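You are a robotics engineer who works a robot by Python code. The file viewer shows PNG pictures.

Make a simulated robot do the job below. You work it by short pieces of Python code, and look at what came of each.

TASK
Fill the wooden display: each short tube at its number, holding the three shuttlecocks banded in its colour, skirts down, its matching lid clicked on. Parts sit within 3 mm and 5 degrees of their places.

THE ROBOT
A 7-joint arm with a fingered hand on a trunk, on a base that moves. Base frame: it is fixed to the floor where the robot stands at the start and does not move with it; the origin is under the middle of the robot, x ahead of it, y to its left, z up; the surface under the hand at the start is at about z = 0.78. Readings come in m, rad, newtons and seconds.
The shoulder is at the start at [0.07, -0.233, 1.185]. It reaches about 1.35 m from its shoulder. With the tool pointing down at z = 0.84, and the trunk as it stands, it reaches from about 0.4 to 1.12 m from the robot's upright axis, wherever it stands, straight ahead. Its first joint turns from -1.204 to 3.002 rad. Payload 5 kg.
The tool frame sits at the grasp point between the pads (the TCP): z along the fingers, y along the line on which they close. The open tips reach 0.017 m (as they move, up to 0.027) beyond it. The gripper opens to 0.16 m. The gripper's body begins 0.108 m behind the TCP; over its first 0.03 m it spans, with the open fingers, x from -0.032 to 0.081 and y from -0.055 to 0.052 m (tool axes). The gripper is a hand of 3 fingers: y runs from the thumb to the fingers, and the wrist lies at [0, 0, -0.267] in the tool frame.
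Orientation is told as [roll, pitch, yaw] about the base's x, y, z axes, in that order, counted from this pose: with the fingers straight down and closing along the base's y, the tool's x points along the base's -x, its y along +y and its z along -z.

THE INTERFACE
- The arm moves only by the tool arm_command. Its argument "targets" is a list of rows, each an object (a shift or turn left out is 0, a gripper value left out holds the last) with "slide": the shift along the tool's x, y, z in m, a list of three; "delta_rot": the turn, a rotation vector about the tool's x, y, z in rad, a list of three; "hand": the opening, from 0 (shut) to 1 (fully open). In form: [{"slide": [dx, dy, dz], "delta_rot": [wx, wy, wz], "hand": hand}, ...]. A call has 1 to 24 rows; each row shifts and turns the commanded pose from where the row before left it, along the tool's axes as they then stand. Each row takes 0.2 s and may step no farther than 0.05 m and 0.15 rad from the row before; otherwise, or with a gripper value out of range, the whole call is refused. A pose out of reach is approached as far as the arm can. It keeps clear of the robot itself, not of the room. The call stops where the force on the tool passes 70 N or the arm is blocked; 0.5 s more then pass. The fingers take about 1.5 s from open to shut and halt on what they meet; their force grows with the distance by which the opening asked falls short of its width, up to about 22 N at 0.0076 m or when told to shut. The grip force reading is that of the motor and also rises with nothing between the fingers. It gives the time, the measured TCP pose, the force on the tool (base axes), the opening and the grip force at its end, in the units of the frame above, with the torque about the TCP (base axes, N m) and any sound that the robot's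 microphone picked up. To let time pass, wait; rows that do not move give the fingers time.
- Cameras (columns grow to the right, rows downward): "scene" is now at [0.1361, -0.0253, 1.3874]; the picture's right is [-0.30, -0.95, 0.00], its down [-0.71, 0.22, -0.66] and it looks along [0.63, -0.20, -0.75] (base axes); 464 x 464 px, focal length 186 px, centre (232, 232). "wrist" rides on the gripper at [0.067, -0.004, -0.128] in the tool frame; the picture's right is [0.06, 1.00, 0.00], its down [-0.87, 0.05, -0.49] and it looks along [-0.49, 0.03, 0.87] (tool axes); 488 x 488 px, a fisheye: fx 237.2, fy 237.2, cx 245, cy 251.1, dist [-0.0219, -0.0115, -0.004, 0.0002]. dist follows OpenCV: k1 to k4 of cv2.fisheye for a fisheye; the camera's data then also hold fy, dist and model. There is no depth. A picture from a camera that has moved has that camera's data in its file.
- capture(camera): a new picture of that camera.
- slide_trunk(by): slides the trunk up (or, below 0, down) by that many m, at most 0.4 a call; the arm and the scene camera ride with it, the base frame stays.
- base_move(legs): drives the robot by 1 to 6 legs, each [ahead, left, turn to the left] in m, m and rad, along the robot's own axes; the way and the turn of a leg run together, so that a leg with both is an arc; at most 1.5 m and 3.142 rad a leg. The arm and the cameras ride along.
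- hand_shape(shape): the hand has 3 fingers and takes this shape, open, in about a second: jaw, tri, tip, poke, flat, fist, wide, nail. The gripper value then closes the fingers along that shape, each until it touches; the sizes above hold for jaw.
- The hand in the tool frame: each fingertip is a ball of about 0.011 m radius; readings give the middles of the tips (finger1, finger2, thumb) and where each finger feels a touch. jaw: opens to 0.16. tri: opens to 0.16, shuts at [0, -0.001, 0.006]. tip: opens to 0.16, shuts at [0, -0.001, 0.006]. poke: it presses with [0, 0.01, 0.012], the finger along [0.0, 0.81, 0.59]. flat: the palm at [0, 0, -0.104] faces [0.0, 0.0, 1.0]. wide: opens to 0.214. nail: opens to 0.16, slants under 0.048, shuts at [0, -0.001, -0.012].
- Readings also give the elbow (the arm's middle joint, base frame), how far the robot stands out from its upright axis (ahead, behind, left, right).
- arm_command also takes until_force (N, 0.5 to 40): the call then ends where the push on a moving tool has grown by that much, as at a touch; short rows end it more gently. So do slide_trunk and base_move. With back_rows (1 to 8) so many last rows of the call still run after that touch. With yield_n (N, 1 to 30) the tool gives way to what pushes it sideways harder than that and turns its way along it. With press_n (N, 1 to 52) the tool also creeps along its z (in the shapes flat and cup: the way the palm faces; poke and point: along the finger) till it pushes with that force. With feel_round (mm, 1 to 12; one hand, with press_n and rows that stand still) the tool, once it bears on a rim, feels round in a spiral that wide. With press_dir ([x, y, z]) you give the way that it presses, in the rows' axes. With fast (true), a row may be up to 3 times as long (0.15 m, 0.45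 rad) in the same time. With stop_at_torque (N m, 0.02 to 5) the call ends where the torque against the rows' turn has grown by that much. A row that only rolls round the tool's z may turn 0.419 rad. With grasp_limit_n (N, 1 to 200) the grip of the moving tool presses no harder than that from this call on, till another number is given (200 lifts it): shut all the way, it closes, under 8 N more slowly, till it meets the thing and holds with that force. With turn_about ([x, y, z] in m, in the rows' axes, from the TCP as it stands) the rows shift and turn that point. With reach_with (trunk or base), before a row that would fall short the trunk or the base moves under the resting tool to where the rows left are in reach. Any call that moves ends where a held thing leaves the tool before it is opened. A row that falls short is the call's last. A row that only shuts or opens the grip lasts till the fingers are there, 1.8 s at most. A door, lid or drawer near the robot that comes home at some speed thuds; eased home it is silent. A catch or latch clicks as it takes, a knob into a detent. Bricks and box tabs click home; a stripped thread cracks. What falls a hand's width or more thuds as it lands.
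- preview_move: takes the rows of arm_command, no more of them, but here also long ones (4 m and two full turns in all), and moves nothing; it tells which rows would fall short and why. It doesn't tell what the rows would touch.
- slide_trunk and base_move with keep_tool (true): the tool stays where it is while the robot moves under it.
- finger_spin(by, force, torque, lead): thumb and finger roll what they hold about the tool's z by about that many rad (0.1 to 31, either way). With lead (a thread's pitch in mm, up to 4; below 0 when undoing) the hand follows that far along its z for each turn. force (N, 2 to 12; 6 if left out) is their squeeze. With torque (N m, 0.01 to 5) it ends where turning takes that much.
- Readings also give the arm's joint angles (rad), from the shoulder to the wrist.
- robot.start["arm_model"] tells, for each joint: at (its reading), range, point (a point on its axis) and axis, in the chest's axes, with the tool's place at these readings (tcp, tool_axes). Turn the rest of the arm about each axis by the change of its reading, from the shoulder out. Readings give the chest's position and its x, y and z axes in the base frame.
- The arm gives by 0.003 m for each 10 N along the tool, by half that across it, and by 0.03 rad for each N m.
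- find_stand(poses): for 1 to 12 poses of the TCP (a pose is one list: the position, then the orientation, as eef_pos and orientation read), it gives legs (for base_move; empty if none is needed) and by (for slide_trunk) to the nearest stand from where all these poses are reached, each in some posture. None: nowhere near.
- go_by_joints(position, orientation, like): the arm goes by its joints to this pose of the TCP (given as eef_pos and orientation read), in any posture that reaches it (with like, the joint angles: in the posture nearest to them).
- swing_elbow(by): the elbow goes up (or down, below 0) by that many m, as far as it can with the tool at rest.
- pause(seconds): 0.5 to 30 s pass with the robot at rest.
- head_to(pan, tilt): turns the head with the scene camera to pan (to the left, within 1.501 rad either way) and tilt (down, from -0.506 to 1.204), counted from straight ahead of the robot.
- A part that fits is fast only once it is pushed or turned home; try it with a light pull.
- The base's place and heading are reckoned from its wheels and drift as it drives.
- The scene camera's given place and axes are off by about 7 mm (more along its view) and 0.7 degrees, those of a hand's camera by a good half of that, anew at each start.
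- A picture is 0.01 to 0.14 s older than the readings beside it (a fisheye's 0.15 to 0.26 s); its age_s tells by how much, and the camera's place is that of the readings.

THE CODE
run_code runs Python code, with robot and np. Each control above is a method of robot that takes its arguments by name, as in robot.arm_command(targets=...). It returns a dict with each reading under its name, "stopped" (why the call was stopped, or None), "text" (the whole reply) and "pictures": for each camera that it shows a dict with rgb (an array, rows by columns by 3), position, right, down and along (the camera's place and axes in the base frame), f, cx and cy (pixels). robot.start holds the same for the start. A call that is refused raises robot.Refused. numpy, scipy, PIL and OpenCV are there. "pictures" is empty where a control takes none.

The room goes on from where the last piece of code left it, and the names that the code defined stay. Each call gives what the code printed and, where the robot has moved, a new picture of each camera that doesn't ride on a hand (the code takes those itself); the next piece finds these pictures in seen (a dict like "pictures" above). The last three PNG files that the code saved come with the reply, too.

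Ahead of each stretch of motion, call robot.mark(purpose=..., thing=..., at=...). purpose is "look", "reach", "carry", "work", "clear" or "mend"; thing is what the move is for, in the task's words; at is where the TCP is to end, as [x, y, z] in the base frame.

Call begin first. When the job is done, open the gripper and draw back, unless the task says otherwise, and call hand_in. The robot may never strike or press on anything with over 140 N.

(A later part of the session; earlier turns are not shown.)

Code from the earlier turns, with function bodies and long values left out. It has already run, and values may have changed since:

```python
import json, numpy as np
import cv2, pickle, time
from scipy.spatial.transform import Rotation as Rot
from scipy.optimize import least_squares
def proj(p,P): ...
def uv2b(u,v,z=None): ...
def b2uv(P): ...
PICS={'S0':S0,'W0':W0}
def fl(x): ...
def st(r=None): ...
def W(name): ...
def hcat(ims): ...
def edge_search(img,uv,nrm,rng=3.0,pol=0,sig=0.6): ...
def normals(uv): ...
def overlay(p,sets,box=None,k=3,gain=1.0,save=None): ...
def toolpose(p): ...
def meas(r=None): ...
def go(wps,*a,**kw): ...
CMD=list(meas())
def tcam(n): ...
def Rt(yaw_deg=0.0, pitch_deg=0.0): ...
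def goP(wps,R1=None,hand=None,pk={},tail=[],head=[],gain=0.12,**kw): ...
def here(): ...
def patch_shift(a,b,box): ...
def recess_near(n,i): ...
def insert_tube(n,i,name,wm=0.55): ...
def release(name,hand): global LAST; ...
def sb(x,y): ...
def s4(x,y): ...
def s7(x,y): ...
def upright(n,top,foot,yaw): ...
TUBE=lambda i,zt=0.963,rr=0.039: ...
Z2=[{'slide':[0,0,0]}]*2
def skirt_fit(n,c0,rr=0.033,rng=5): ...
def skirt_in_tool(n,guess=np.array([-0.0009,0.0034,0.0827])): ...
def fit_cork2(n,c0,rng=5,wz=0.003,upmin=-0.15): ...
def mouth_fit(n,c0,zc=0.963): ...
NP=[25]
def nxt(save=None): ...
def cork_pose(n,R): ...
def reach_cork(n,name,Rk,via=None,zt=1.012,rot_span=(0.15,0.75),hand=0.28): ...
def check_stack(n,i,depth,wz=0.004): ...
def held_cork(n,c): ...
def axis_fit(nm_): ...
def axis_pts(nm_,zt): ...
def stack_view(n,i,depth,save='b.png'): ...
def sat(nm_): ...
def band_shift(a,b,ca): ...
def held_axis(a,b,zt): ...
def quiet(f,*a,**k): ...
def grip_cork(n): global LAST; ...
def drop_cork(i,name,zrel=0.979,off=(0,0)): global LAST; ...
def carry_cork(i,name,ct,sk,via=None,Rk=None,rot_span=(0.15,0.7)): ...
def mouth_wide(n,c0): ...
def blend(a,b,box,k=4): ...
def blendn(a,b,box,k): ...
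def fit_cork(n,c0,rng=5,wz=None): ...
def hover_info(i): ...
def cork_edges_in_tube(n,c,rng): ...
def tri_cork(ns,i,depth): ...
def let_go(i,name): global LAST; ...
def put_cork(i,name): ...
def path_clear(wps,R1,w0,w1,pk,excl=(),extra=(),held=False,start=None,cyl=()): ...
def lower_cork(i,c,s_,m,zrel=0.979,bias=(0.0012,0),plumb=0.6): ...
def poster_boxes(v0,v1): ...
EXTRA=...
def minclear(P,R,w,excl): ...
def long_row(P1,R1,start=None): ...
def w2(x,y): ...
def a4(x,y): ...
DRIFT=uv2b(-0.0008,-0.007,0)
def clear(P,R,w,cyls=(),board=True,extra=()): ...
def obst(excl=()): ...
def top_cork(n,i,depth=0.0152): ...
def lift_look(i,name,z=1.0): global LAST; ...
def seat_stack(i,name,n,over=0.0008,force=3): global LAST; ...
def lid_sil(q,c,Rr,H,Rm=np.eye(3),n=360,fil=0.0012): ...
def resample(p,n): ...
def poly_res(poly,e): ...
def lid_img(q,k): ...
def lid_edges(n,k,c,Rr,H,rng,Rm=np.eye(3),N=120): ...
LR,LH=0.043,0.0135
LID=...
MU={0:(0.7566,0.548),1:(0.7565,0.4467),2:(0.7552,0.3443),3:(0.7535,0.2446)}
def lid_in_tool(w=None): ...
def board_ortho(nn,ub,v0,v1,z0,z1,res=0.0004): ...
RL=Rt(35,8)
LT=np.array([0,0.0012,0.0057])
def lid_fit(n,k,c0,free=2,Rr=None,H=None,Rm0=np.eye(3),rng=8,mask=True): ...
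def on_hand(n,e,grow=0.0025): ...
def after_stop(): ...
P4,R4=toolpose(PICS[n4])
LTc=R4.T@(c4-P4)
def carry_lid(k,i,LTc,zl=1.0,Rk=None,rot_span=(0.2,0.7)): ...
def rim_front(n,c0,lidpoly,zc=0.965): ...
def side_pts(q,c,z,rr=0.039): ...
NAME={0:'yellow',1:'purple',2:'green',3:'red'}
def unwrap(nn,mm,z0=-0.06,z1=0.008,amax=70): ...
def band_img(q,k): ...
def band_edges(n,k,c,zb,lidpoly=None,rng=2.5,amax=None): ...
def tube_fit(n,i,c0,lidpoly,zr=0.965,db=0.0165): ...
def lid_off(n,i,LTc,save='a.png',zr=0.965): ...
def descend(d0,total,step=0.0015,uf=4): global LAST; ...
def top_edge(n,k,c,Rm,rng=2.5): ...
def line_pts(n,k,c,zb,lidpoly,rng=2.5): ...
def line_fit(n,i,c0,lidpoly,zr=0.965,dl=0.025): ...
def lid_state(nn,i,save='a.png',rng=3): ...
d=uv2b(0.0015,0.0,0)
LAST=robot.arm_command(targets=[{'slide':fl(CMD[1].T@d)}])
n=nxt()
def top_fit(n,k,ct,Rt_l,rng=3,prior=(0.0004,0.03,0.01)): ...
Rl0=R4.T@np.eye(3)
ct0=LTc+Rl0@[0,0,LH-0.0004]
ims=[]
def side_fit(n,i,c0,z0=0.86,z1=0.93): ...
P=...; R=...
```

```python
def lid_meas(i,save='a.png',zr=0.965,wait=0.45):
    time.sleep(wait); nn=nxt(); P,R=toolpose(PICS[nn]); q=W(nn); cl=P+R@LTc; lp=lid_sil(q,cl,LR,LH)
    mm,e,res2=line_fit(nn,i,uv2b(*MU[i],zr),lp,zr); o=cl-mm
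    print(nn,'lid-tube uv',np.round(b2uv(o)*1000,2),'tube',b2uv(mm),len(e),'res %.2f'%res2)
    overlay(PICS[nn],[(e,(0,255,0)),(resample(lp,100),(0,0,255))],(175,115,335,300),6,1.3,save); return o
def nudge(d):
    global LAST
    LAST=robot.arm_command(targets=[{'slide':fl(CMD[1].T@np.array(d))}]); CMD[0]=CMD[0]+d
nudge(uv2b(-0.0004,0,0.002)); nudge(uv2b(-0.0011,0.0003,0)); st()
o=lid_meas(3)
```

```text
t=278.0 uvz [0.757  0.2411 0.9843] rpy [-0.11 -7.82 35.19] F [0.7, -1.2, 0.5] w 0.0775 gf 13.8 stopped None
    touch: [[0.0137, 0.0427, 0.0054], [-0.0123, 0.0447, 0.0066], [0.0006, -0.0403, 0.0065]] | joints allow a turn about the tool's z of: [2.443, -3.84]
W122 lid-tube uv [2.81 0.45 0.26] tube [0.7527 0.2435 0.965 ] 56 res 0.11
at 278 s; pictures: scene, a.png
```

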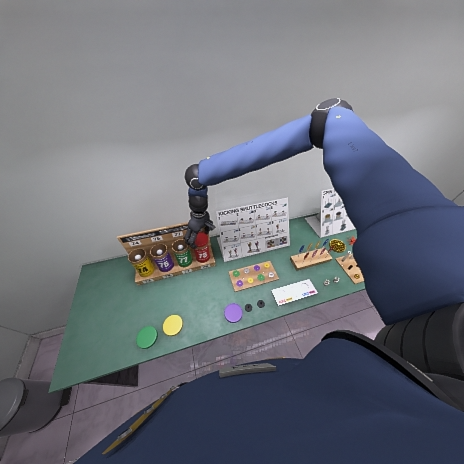

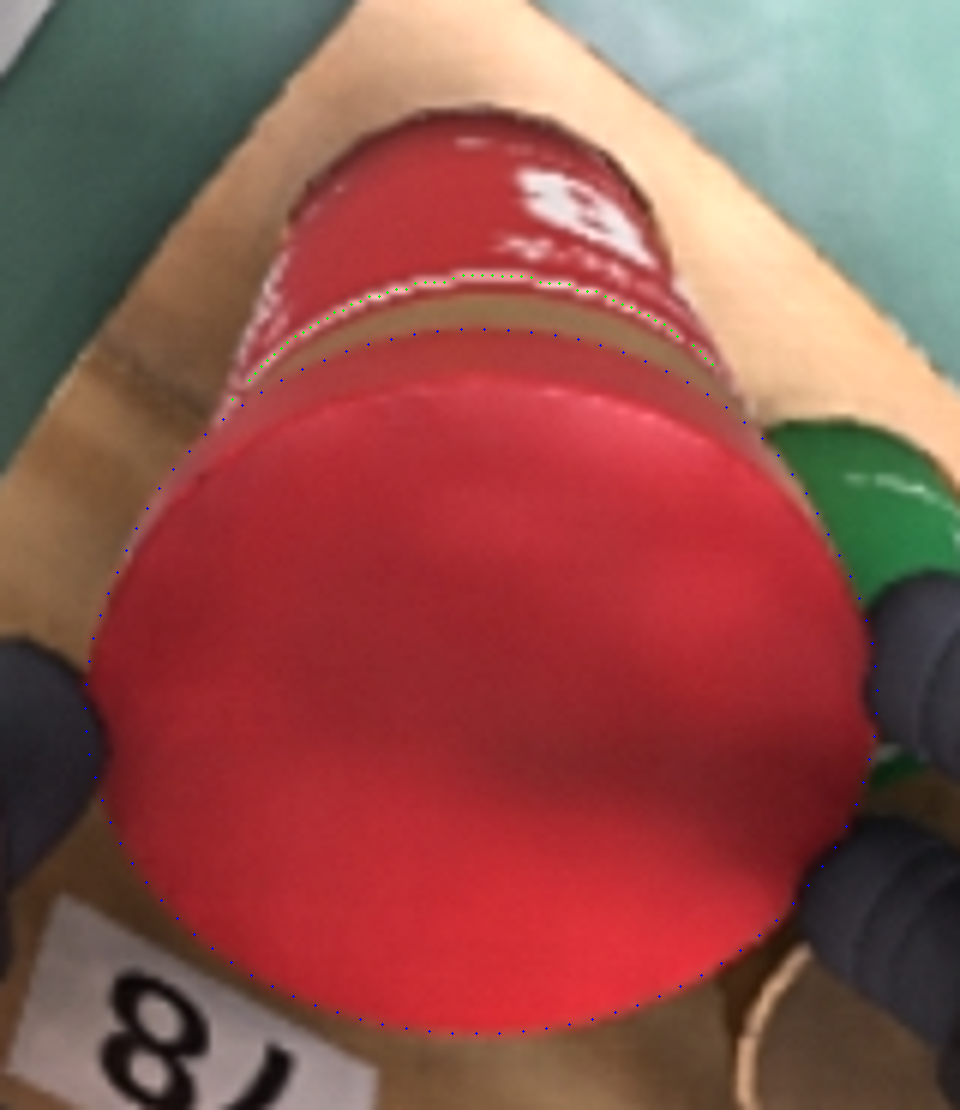

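```python
o=lid_meas(3,wait=1.0); print(PICS['W%d'%NP[0]]['age_s'])
```

```text
W123 lid-tube uv [2.82 0.44 0.26] tube [0.7527 0.2435 0.965 ] 56 res 0.13
0.178
at 278 s; pictures: a.png
```

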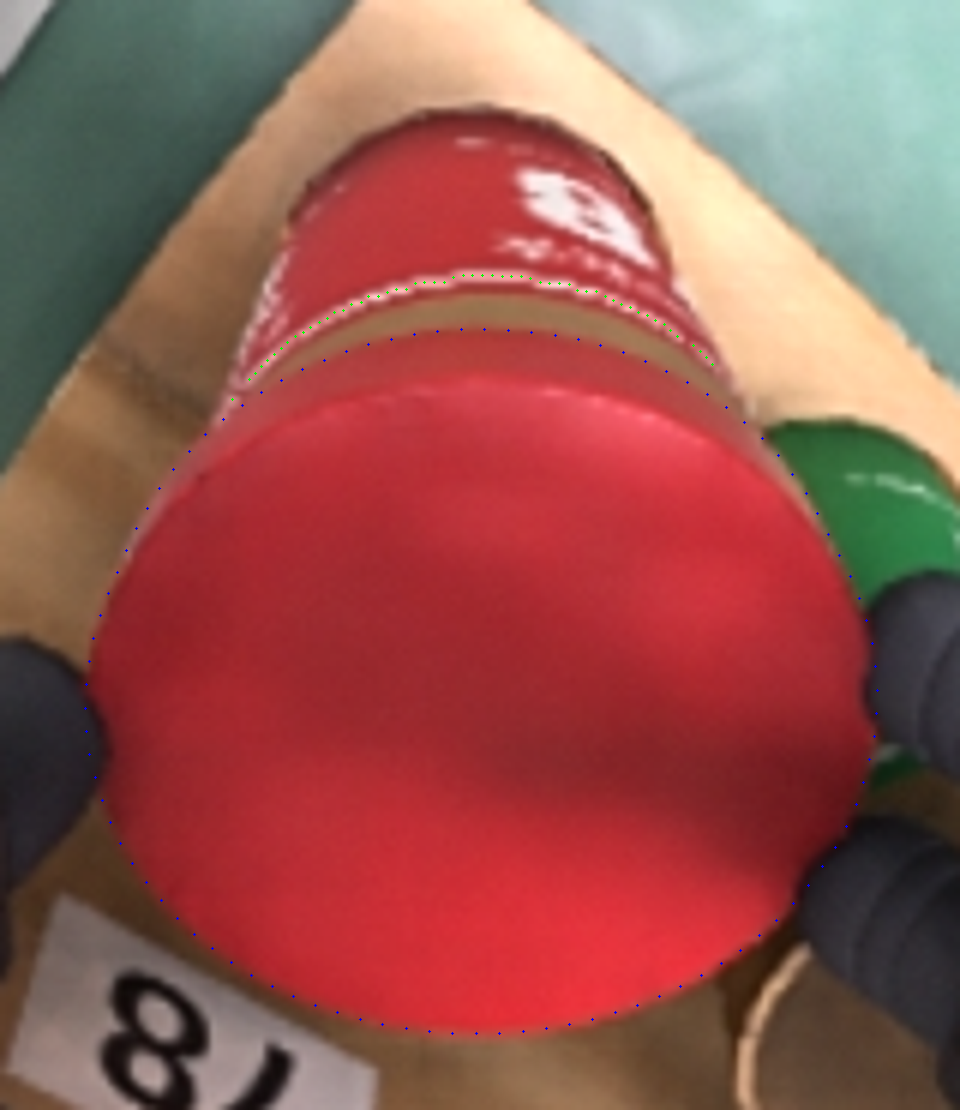

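```python
LAST=robot.arm_command(targets=[{'slide':[0,0,0]}]*3); st()
o=lid_meas(3,wait=0.3)
```

```text
t=278.7 uvz [0.7569 0.2411 0.9843] rpy [-0.1  -7.81 35.18] F [-0.2, 0.7, 0.0] w 0.0775 gf 14.0 stopped None
    mean force: [-0.07, 0.31, -0.06] | touch: [[0.0143, 0.0429, 0.0066], [-0.0122, 0.0441, 0.0072], [-0.0001, -0.0399, 0.0064]] | joints allow a turn about the tool's z of: [2.443, -3.84]
W124 lid-tube uv [ 2.06 -0.08  0.25] tube [0.7534 0.244  0.965 ] 55 res 0.11
at 279 s; pictures: scene, a.png
```

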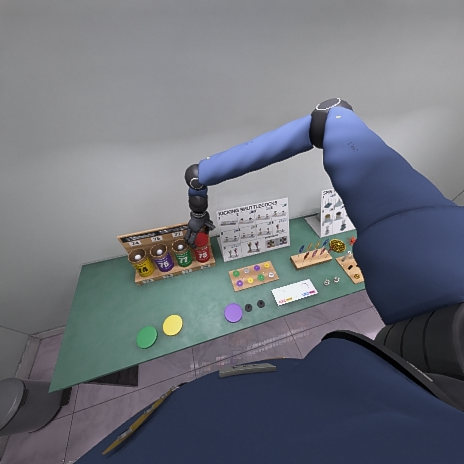

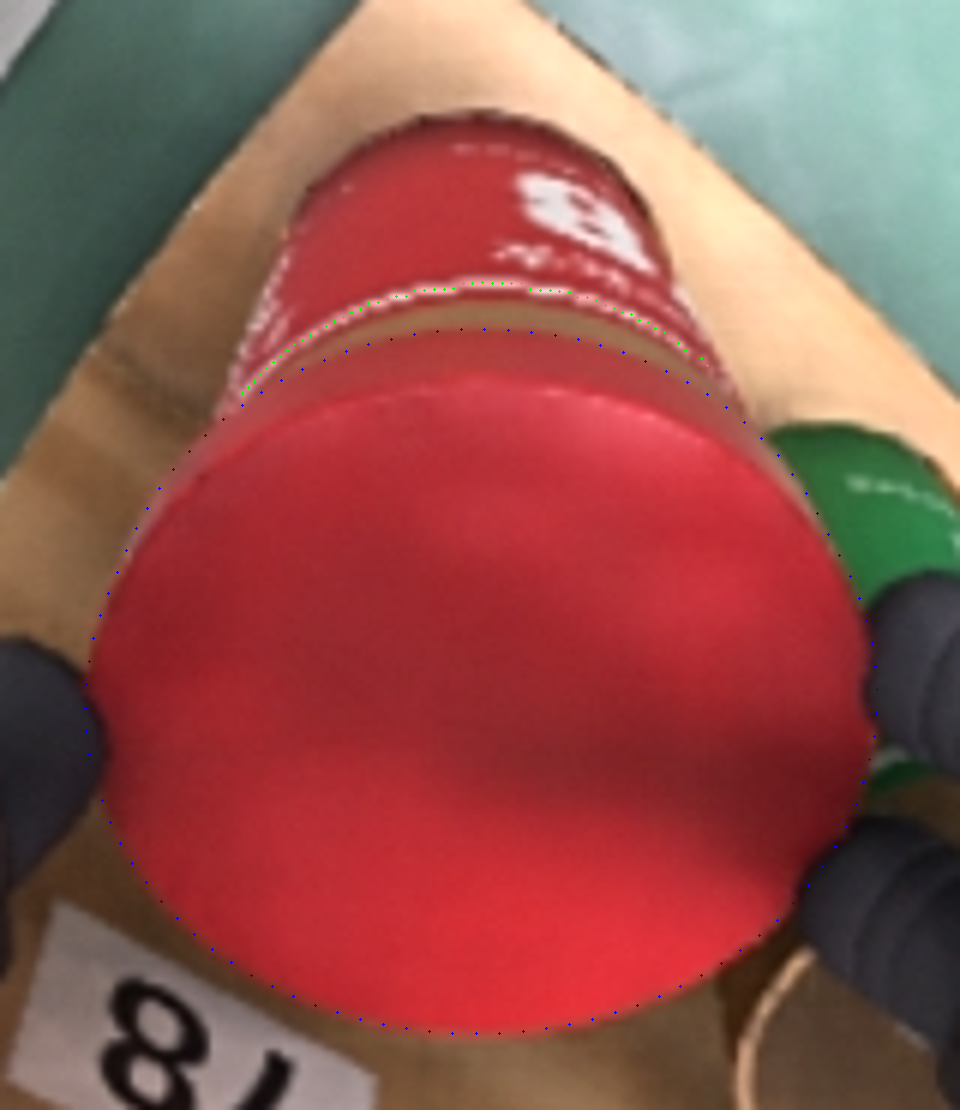

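```python
def nudge(d):
    global LAST
    LAST=robot.arm_command(targets=[{'slide':fl(CMD[1].T@np.array(d))}]+[{'slide':[0,0,0]}]*3); CMD[0]=CMD[0]+d; st()
nudge(uv2b(-0.0018,0.0,0.0003))
o=lid_meas(3,wait=0.3)
```

```text
t=279.6 uvz [0.7539 0.2409 0.9855] rpy [-0.2  -7.89 35.28] F [0.7, -0.1, 0.2] w 0.0775 gf 14.1 stopped None
    mean force: [-0.02, 0.33, -0.16] | touch: [[0.0142, 0.0424, 0.0052], [-0.0118, 0.0439, 0.0064], [0.0003, -0.0408, 0.0064]] | joints allow a turn about the tool's z of: [2.443, -3.84]
W125 lid-tube uv [-0.32  0.1   1.46] tube [0.7528 0.2436 0.965 ] 56 res 0.11
at 280 s; pictures: scene, a.png
```

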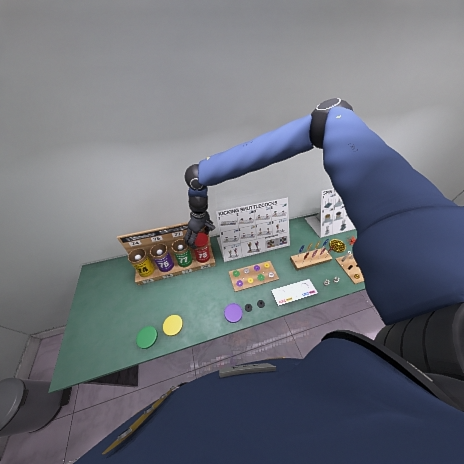

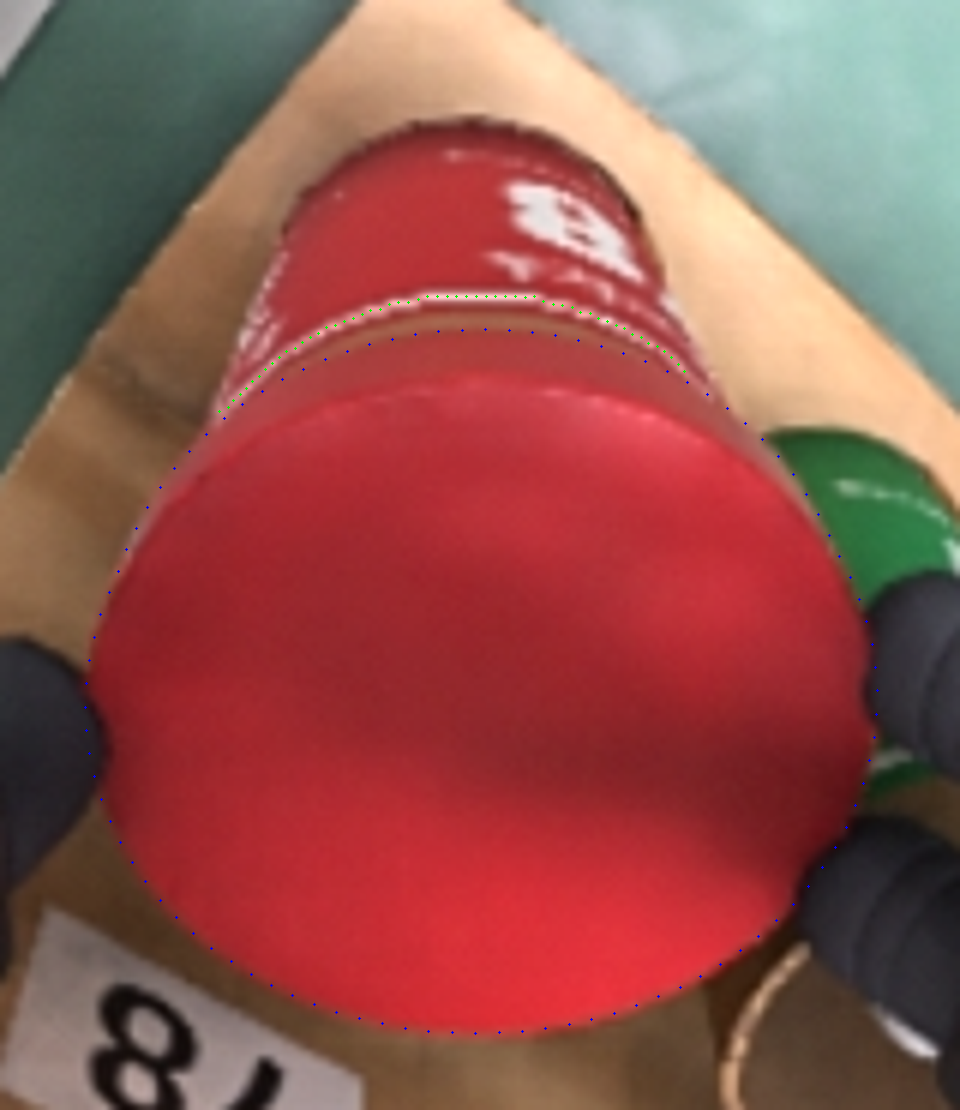

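```python
descend(uv2b(0.0004,0,0),0.0165,uf=5)
o=lid_meas(3,wait=0.3)
```

```text
t=281.7 uvz [0.7535 0.2408 0.9774] rpy [ 0.13 -8.22 35.23] F [1.1, 0.0, 0.3] w 0.0775 gf 14.1 stopped stopped in row 8: the force on the tool changed by as much as was asked; the commanded pose now lies on the row's line, as far along as the tool got
    touch: [[0.0143, 0.0434, 0.0061], [-0.0121, 0.0438, 0.0085], [0.001, -0.0397, 0.0058]] | joints allow a turn about the tool's z of: [2.443, -3.84] | stopped in row 8: the force on the tool changed by as much as was asked; the commanded pose now lies on the row's line, as far along as the tool got
went down 8.1 mm [-0.01, 0.02, 0.02]
W126 lid-tube uv [ 0.35  1.36 -6.6 ] tube [0.7518 0.2424 0.965 ] 51 res 0.11
at 282 s; pictures: scene, a.png
```

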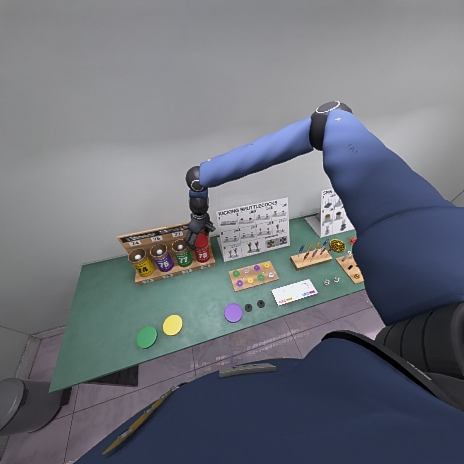

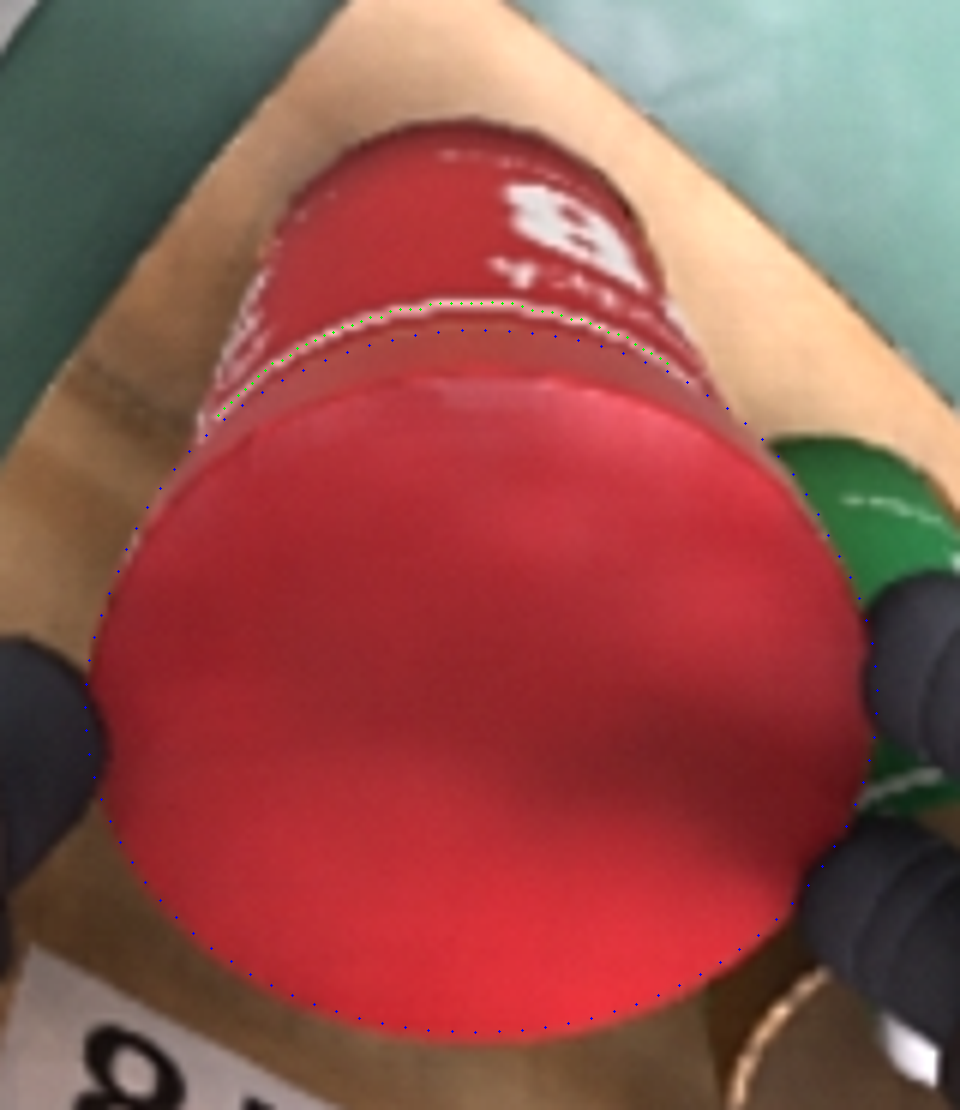

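```python
descend(np.zeros(3),0.0105,uf=10)
o=lid_meas(3,wait=0.3)
x,e,res=top_fit('W%d'%NP[0],'red',ct0,Rl0,prior=(0.003,0.1,0.05)); print(np.round(x[:3]*1000,2),np.round(np.degrees(x[3:]),2))
x,e,res=top_fit('W126','red',ct0,Rl0,prior=(0.003,0.1,0.05)); print(np.round(x[:3]*1000,2),np.round(np.degrees(x[3:]),2))
```

```text
t=283.2 uvz [0.7561 0.2401 0.9712] rpy [ 0.06 -8.05 35.32] F [-0.1, -1.5, 7.4] w 0.0774 gf 14.0 stopped None
    touch: [[0.0137, 0.0437, 0.0062], [-0.0121, 0.0443, 0.0068], [0.0, -0.0399, 0.005]] | joints allow a turn about the tool's z of: [2.443, -3.84] | heard: snap
went down 6.2 mm [0.0, 0.03, -0.01]
W127 lid-tube uv [  1.26   1.63 -12.76] tube [0.7534 0.2414 0.965 ] 43 res 0.10
[ 0.24 -0.53 -1.7 ] [-1.37  0.42]
[-0.06  0.01 -0.89] [-0.75 -1.28]
at 283 s; pictures: scene, a.png
```

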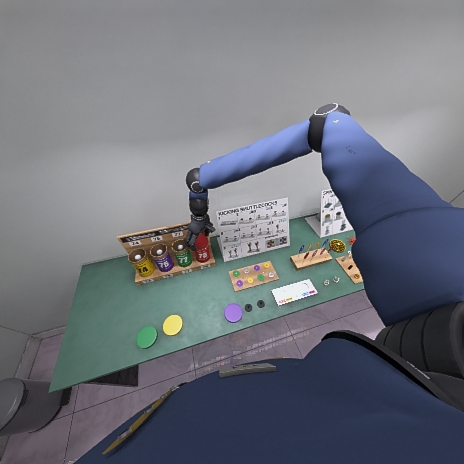

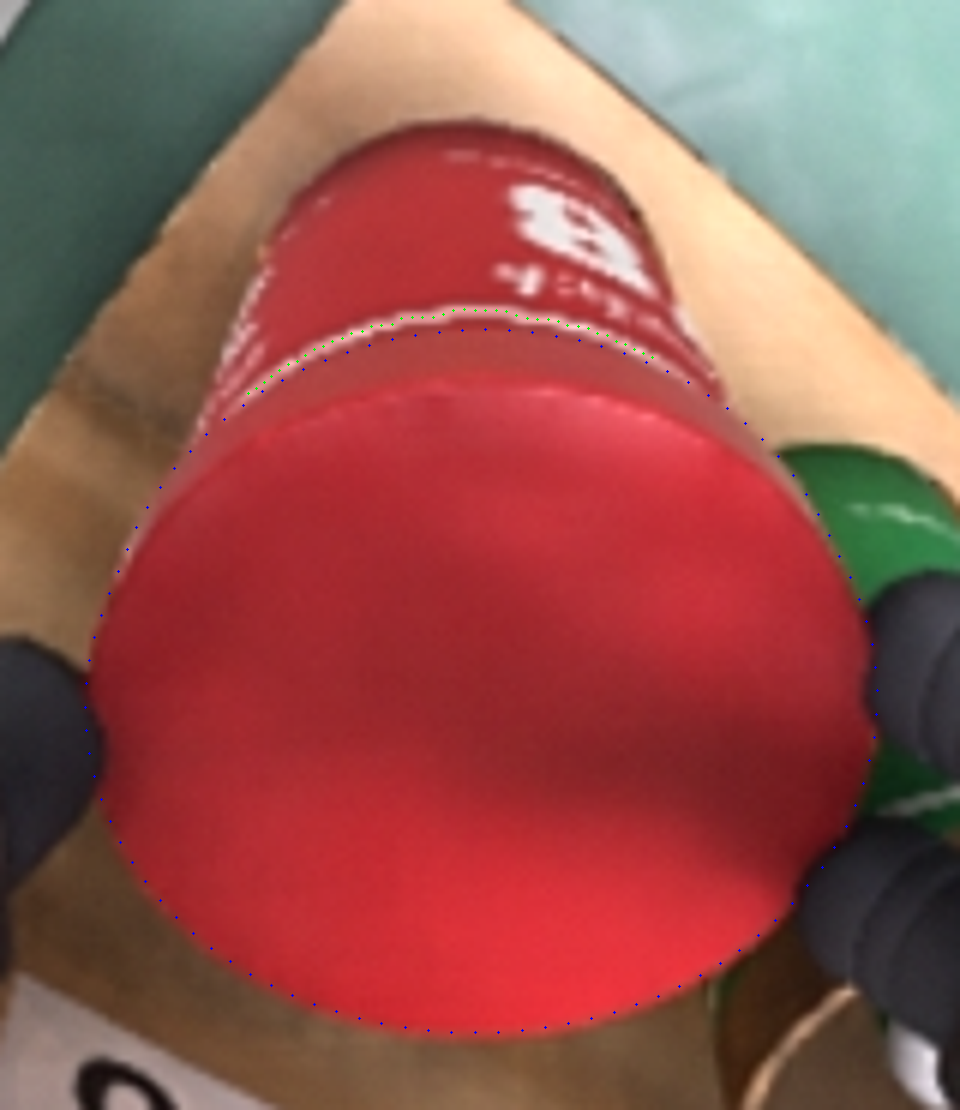

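```python
CMD[0]=CMD[0]-[0,0,0.0043]
def up(dz,n=2,still=3,**kw):
    global LAST
    LAST=robot.arm_command(targets=[{'slide':fl(CMD[1].T@[0,0,dz/n])}]*n+[{'slide':[0,0,0]}]*still,**kw); CMD[0]=CMD[0]+[0,0,dz]; st()
up(0.0075,3,2)
o=lid_meas(3,wait=0.3)
hcat([overlay(PICS[k],[],(175,115,335,230),6,1.3) for k in('W127','W128')]).save('a.png')
```

```text
t=284.4 uvz [0.755  0.2394 0.9746] rpy [ 0.03 -8.08 35.2 ] F [0.0, -0.6, -0.5] w 0.0774 gf 13.9 stopped None
    mean force: [-0.05, -0.68, -0.14] | touch: [[0.0143, 0.0439, 0.0061], [-0.0121, 0.0442, 0.0067], [-0.0003, -0.0401, 0.0053]] | joints allow a turn about the tool's z of: [2.443, -3.84]
W128 lid-tube uv [ 0.78  0.86 -9.42] tube [0.7528 0.2415 0.965 ] 43 res 0.10
at 284 s; pictures: scene, a.png
```

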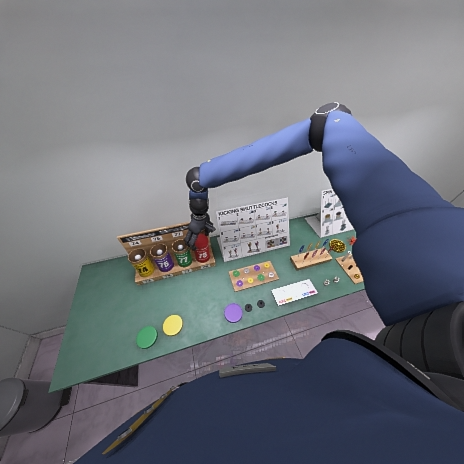

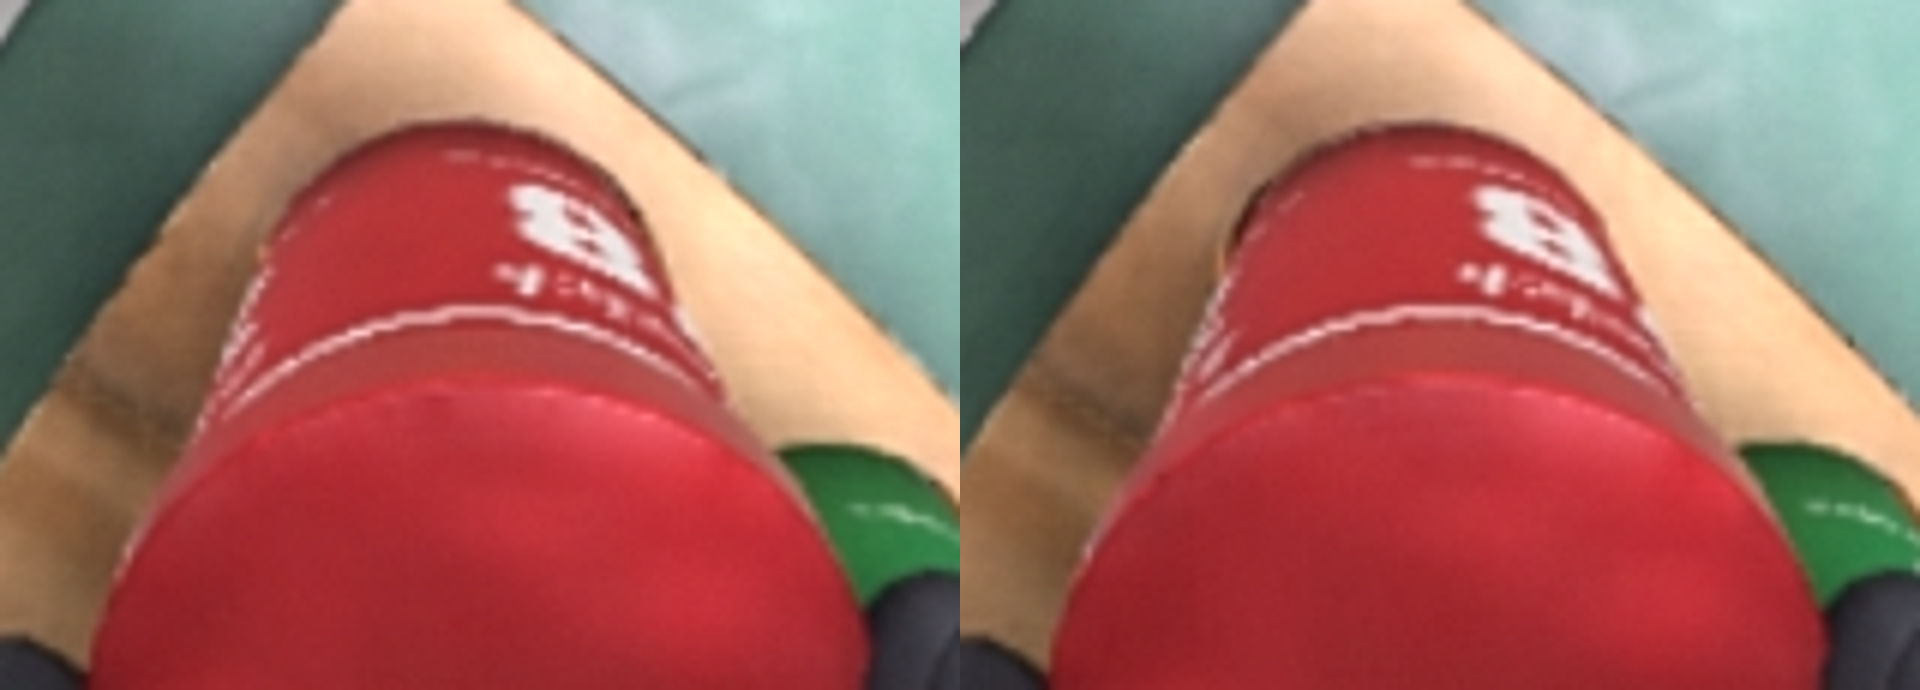

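```python
print(LAST['ft_torque'])
def turn(rv):
    global LAST
    LAST=robot.arm_command(targets=[{'delta_rot':fl(rv)}]+[{'slide':[0,0,0]}]*3); CMD[1]=CMD[1]@Rot.from_rotvec(rv).as_matrix(); st()
turn(np.array([0.014,0,0])); print(LAST['ft_torque'])
time.sleep(0.3); n=nxt()
hcat([overlay(PICS[k],[],(205,120,305,185),9,1.3) for k in('W128',n)]).save('a.png')
```

```text
[0.02, 0.04, -0.04]
t=285.3 uvz [0.7549 0.241  0.9748] rpy [-0.49 -8.05 34.87] F [-0.2, -0.2, -0.3] w 0.0774 gf 13.7 stopped None
    mean force: [0.04, 0.04, -0.69] | touch: [[0.0131, 0.0422, 0.0063], [-0.012, 0.0432, 0.0069], [-0.0001, -0.0404, 0.0063]] | joints allow a turn about the tool's z of: [2.443, -3.84]
[0.01, 0.01, -0.01]
at 285 s; pictures: scene, a.png
```

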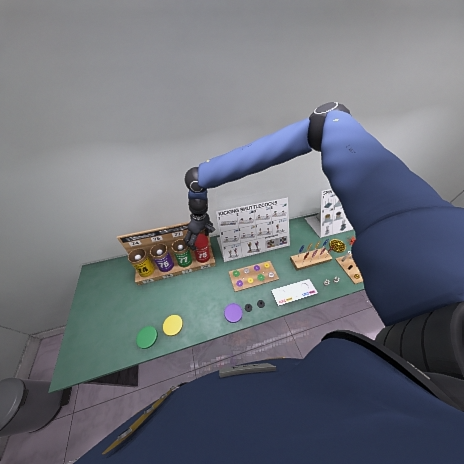

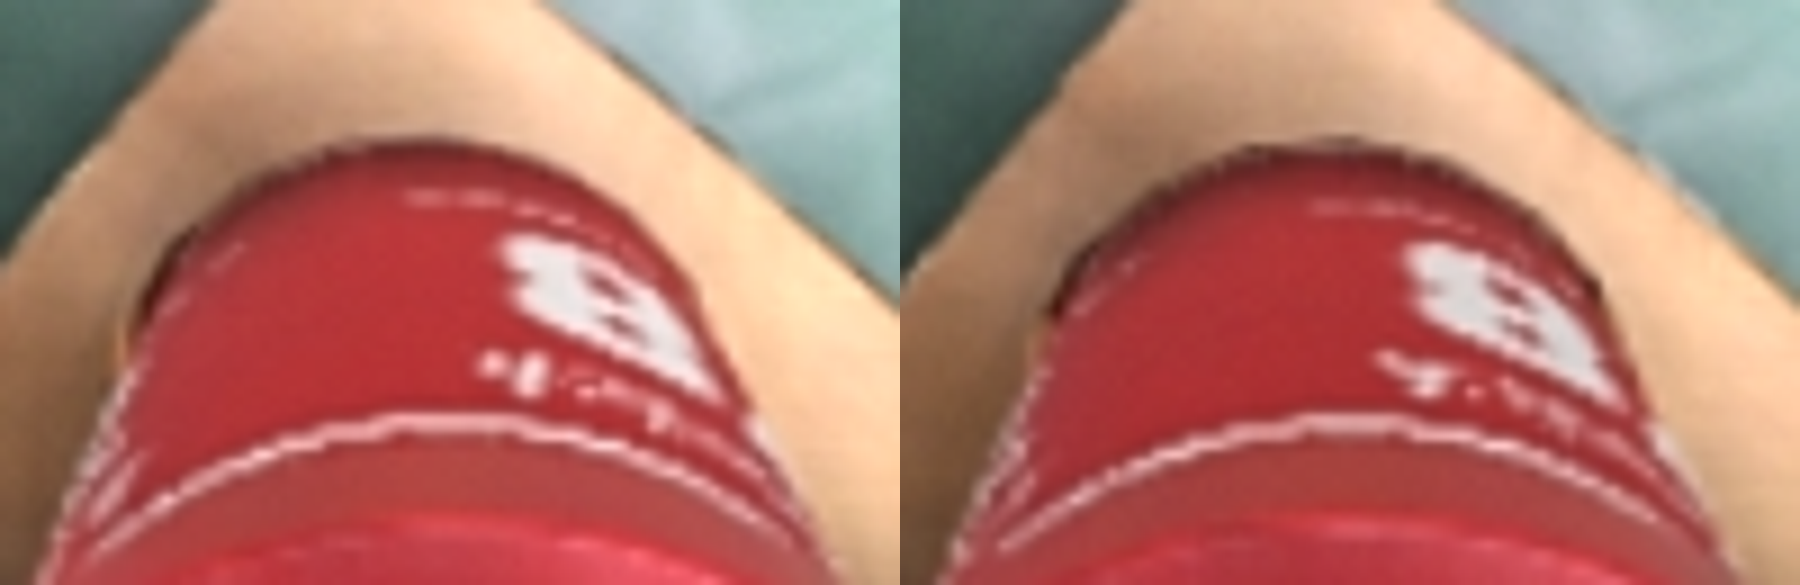

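```python
def set_down(k,total=0.006):
    global LAST
    LAST=robot.arm_command(targets=[{'slide':fl(CMD[1].T@[0,0,-0.001])}]*int(total/0.001),until_force=2); st()
    Pm,Rm=meas(); CMD[0]=np.r_[CMD[0][:2],Pm[2]] if LAST['stopped'] else CMD[0]-[0,0,total]
    robot.mark(purpose='clear',thing=k+' lid',at=fl(CMD[0]+[0,0,0.05]))
    LAST=robot.arm_command(targets=[{'hand':0.575}]+[{'slide':[0,0,0]}]); st()
    time.sleep(0.3); n=nxt(); overlay(PICS[n],[],(150,110,360,310),5,1.3,'b.png'); return n
n=set_down('red')
c,Rm,e,res=lid_fit(n,'red',uv2b(*MU[3],0.954),free=3,rng=5); print(b2uv(c),res)
```

```text
t=286.9 uvz [0.7551 0.2414 0.9714] rpy [-0.47 -8.   34.9 ] F [-0.1, 0.2, 0.5] w 0.0774 gf 13.9 stopped stopped in row 5: the force on the tool changed by as much as was asked; the commanded pose now lies on the row's line, as far along as the tool got
    touch: [[0.0138, 0.043, 0.0061], [-0.0114, 0.0439, 0.0065], [0.0001, -0.0407, 0.0058]] | joints allow a turn about the tool's z of: [2.443, -3.84] | stopped in row 5: the force on the tool changed by as much as was asked; the commanded pose now lies on the row's line, as far along as the tool got
t=288.2 uvz [0.7548 0.241  0.9715] rpy [-0.53 -8.02 34.92] F [-0.2, -0.7, 0.3] w 0.0918 gf 0.0 stopped None
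    mean force: [0.39, 0.08, 0.68] | joints allow a turn about the tool's z of: [2.443, -3.84]
[0.7532 0.2448 0.9531] 0.3751678885849612
at 288 s; pictures: scene, b.png
```

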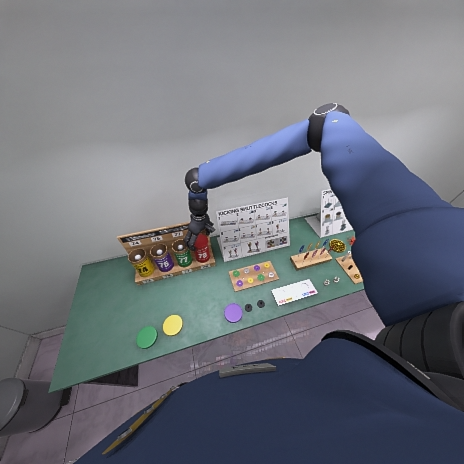

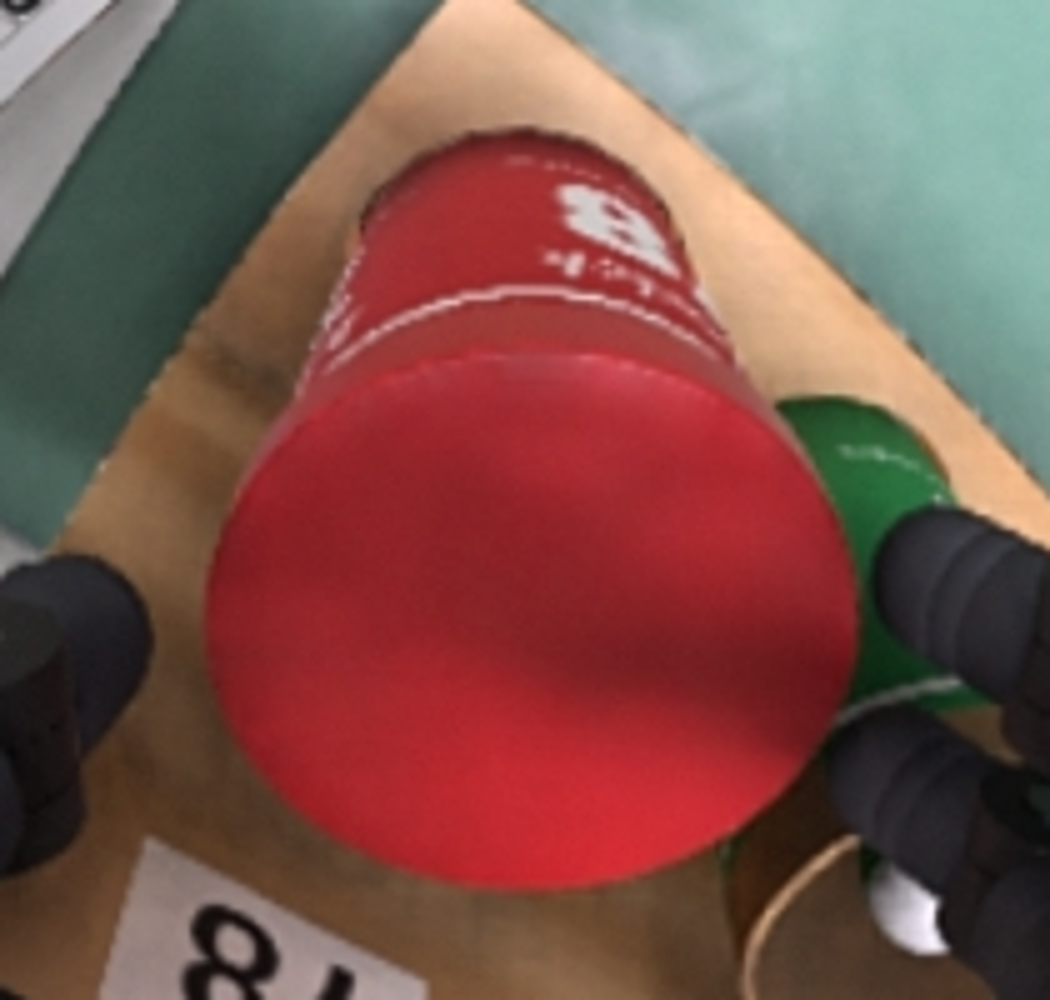

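```python
for k in LID: LID[k][2]=0.783
LID['yellow'][:2]+=uv2b(0.002,0.0015,0)[:2]; LID['green'][:2]+=uv2b(0.002,0.0015,0)[:2]; LID['purple'][:2]+=uv2b(0.002,0.0015,0)[:2]
LIDS_LEFT={'green','yellow','purple'}
def reach_lid(k,Rk=None,rot_span=(0.25,0.85)):
    Rk=RL if Rk is None else Rk
    g=b2uv(np.r_[LID[k][:2],0.795]-Rk@LT); h=here(); d=(g-h)[:2]; d/=np.linalg.norm(d)
    pk=dict(blend=[0.026,0.07,0.05],rot_span=rot_span,vend=0.012,vstart=0.012,hand_from=0.25)
    wp=[(h[0],h[1],1.022),(h[0]+0.14*d[0],h[1]+0.14*d[1],1.018),(g[0]-0.01*d[0],g[1]-0.01*d[1],0.90),(g[0],g[1],0.832)]
    cyl=[(*b2uv(LID[j]-DRIFT)[:2],0.797,LR) for j in LIDS_LEFT if j!=k]
    rows=path_clear(wp,Rk,0.09,0.10,pk,[],EXTRA,cyl=cyl)
    print('at grasp',clear(uv2b(*g),Rk,0.10,cyl,False))
    t=robot.preview_move(targets=rows+[{'slide':fl(Rk.T@[0,0,-0.035])}])['text']; assert 'every row is in reach' in t,t
    robot.mark(purpose='reach',thing=k+' lid',at=fl(uv2b(*g)))
    r=go(wp,Rk,hand=0.63,pk=pk,tail=Z2)
    time.sleep(0.4); n=nxt()
    c,Rm,e,res=lid_fit(n,k,LID[k],free=3,rng=10); print(n,b2uv(c),len(e),res)
    overlay(PICS[n],[(e,(255,0,255)),(resample(lid_sil(W(n),c,LR,LH),80),(0,0,255))],(110,100,390,330),4,1.1,'a.png'); return n,c
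n,c=reach_lid('green')
```

```text
16 [(4.2, 6), (5.1, 6), (17.6, 6), (40.3, 3), (37.7, 3), (49.8, 2), (57.8, 2), (81.7, 2), (114.8, 2), (135.0, 4), (124.3, 4), (103.2, 4), (74.7, 4), (50.0, 4), (34.1, 4), (24.8, 4)]
at grasp [  8.2 280.5]
t=291.9 rows 16 at [0.4311 0.5607 0.8327] err [-0.8  0.2  0.7] [-0.24 -0.19  0.2 ] F [0.7, -0.9, -0.4] w 0.0977 gf 0.1
    mean force: [0.1, 0.11, -0.18]
W131 [0.4332 0.5615 0.7829] 160 0.1954624555138441
at 292 s; pictures: scene, a.png
```

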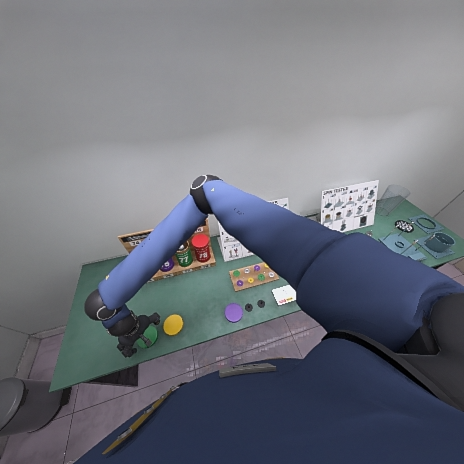

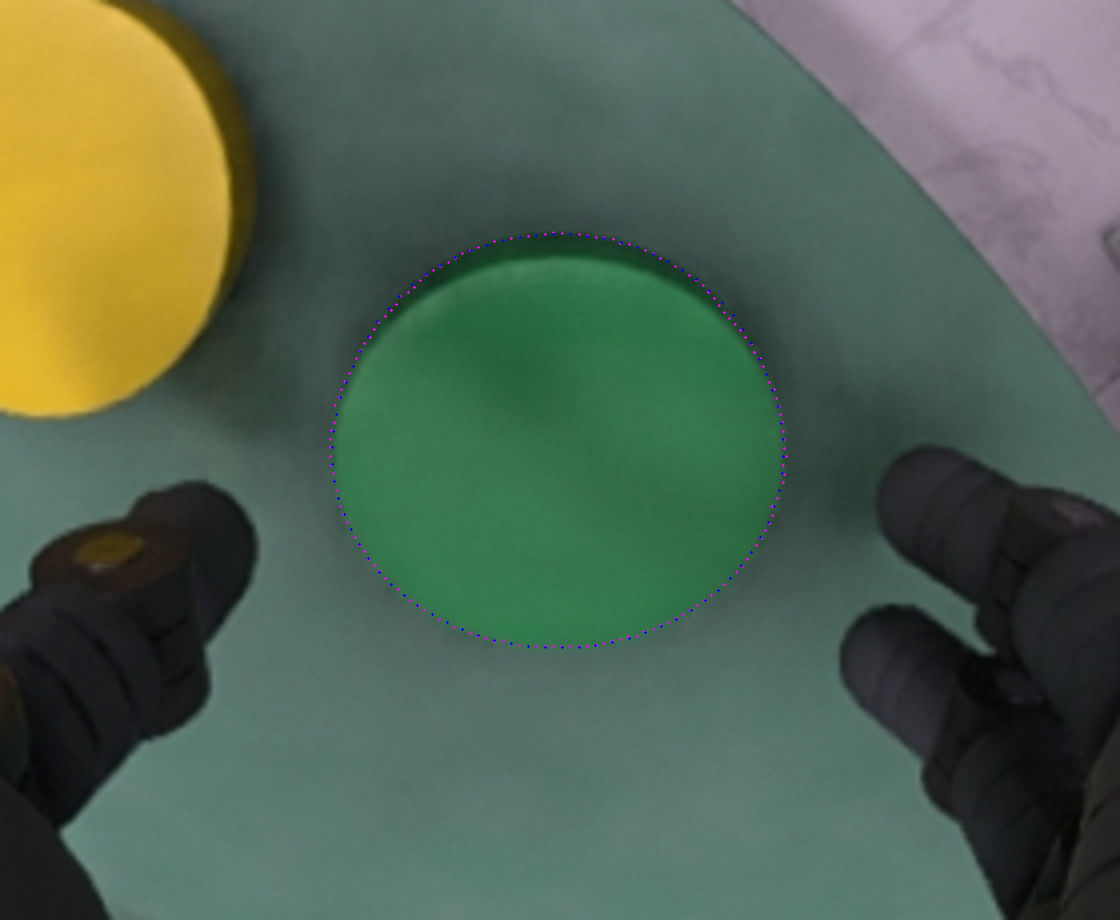

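```python
def grip_lid(k,n,c,Rk=None):
    global LAST,LTc,Rl0,ct0,NREF
    Rk=RL if Rk is None else Rk
    P,R=toolpose(PICS[n]); T=CMD[0]+(c+[0,0,0.012]-Rk@np.array([0.0004,0.0025,0.0066])-P)
    r=goP([T+[0,0,0.02],T+[0,0,0.004]],Rk,pk=dict(vmax=0.012,vstart=0.008,vend=0.005,blend=0.01),gain=0)
    LAST=robot.arm_command(targets=[{'slide':fl(CMD[1].T@[0,0,-0.0012])}]*9,until_force=2.5); st(); assert LAST['stopped']
    after_stop(); time.sleep(0.3); n3=nxt()
    c3,Rm,e3,res=lid_fit(n3,k,c,free=3,rng=6); P3,R3=toolpose(PICS[n3]); t3=R3.T@(c3+[0,0,0.012]-P3); print(b2uv(c3),len(e3),'%.2f'%res,'in tool',t3*1000)
    assert abs(t3[0])<0.004 and abs(t3[1]-0.0025)<0.004 and abs(t3[2]-0.0066)<0.0025
    d=CMD[1]@np.array([t3[0]-0.0004,0,0]); d[2]=0.0005
    LAST=robot.arm_command(targets=[{'slide':fl(CMD[1].T@d),'hand':0.57},{'hand':0.0},{'slide':[0,0,0]}],grasp_limit_n=14); CMD[0]=CMD[0]+d; st()
    assert 0.074<LAST['grip_width']<0.082
    time.sleep(0.3); n4=nxt(); NREF=n4
    c4,Rm4,e4,res=lid_fit(n4,k,c3,free=3,rng=5); P4,R4=toolpose(PICS[n4]); print(b2uv(c4),len(e4),'%.2f'%res,'in tool',R4.T@(c4+[0,0,0.012]-P4)*1000)
    LTc=R4.T@(c4-P4); Rl0=R4.T.copy(); ct0=LTc+Rl0@[0,0,LH-0.0004]; LIDS_LEFT.discard(k)
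    x,e,res=top_fit(n4,k,ct0,Rl0,prior=(0.002,0.1,0.05)); print('top',np.round(x[:3]*1000,2),np.round(np.degrees(x[3:]),2),len(e),'%.2f'%res)
    overlay(PICS[n4],[(e4,(255,0,255))],(110,100,390,330),4,1.1,'b.png')
grip_lid('green',n,c)
```

```text
t=293.1 rows 4 at [0.4349 0.5584 0.8067] err [-0.  -0.7  1.8] [-0.25 -0.15  0.2 ] F [0.9, 0.0, -0.2] w 0.0977 gf 0.2
t=294.6 uvz [0.4349 0.5589 0.8015] rpy [-0.19 -8.11 35.21] F [-0.1, -0.4, 0.3] w 0.098 gf 0.0 stopped stopped in row 5: the force on the tool changed by as much as was asked; the commanded pose now lies on the row's line, as far along as the tool got
    joints allow a turn about the tool's z of: [1.745, -4.363] | stopped in row 5: the force on the tool changed by as much as was asked; the commanded pose now lies on the row's line, as far along as the tool got
[0.4335 0.5613 0.7828] 160 0.20 in tool [0.6837 2.6852 6.6317]
t=296.9 uvz [0.4348 0.5589 0.8017] rpy [-0.24 -8.12 35.21] F [0.3, 0.5, -0.8] w 0.077 gf 13.8 stopped None
    mean force: [0.12, 0.1, 0.28] | touch: [[0.0114, 0.042, 0.0065], [-0.0137, 0.0408, 0.0085], [0.0013, -0.0419, 0.0058]] | joints allow a turn about the tool's z of: [1.745, -4.363]
[0.435  0.5599 0.7824] 126 0.15 in tool [0.3074 0.7533 7.3738]
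top [ 0.17  0.18 -0.62] [0.24 0.33] 119 0.10
at 297 s; pictures: scene, b.png
```

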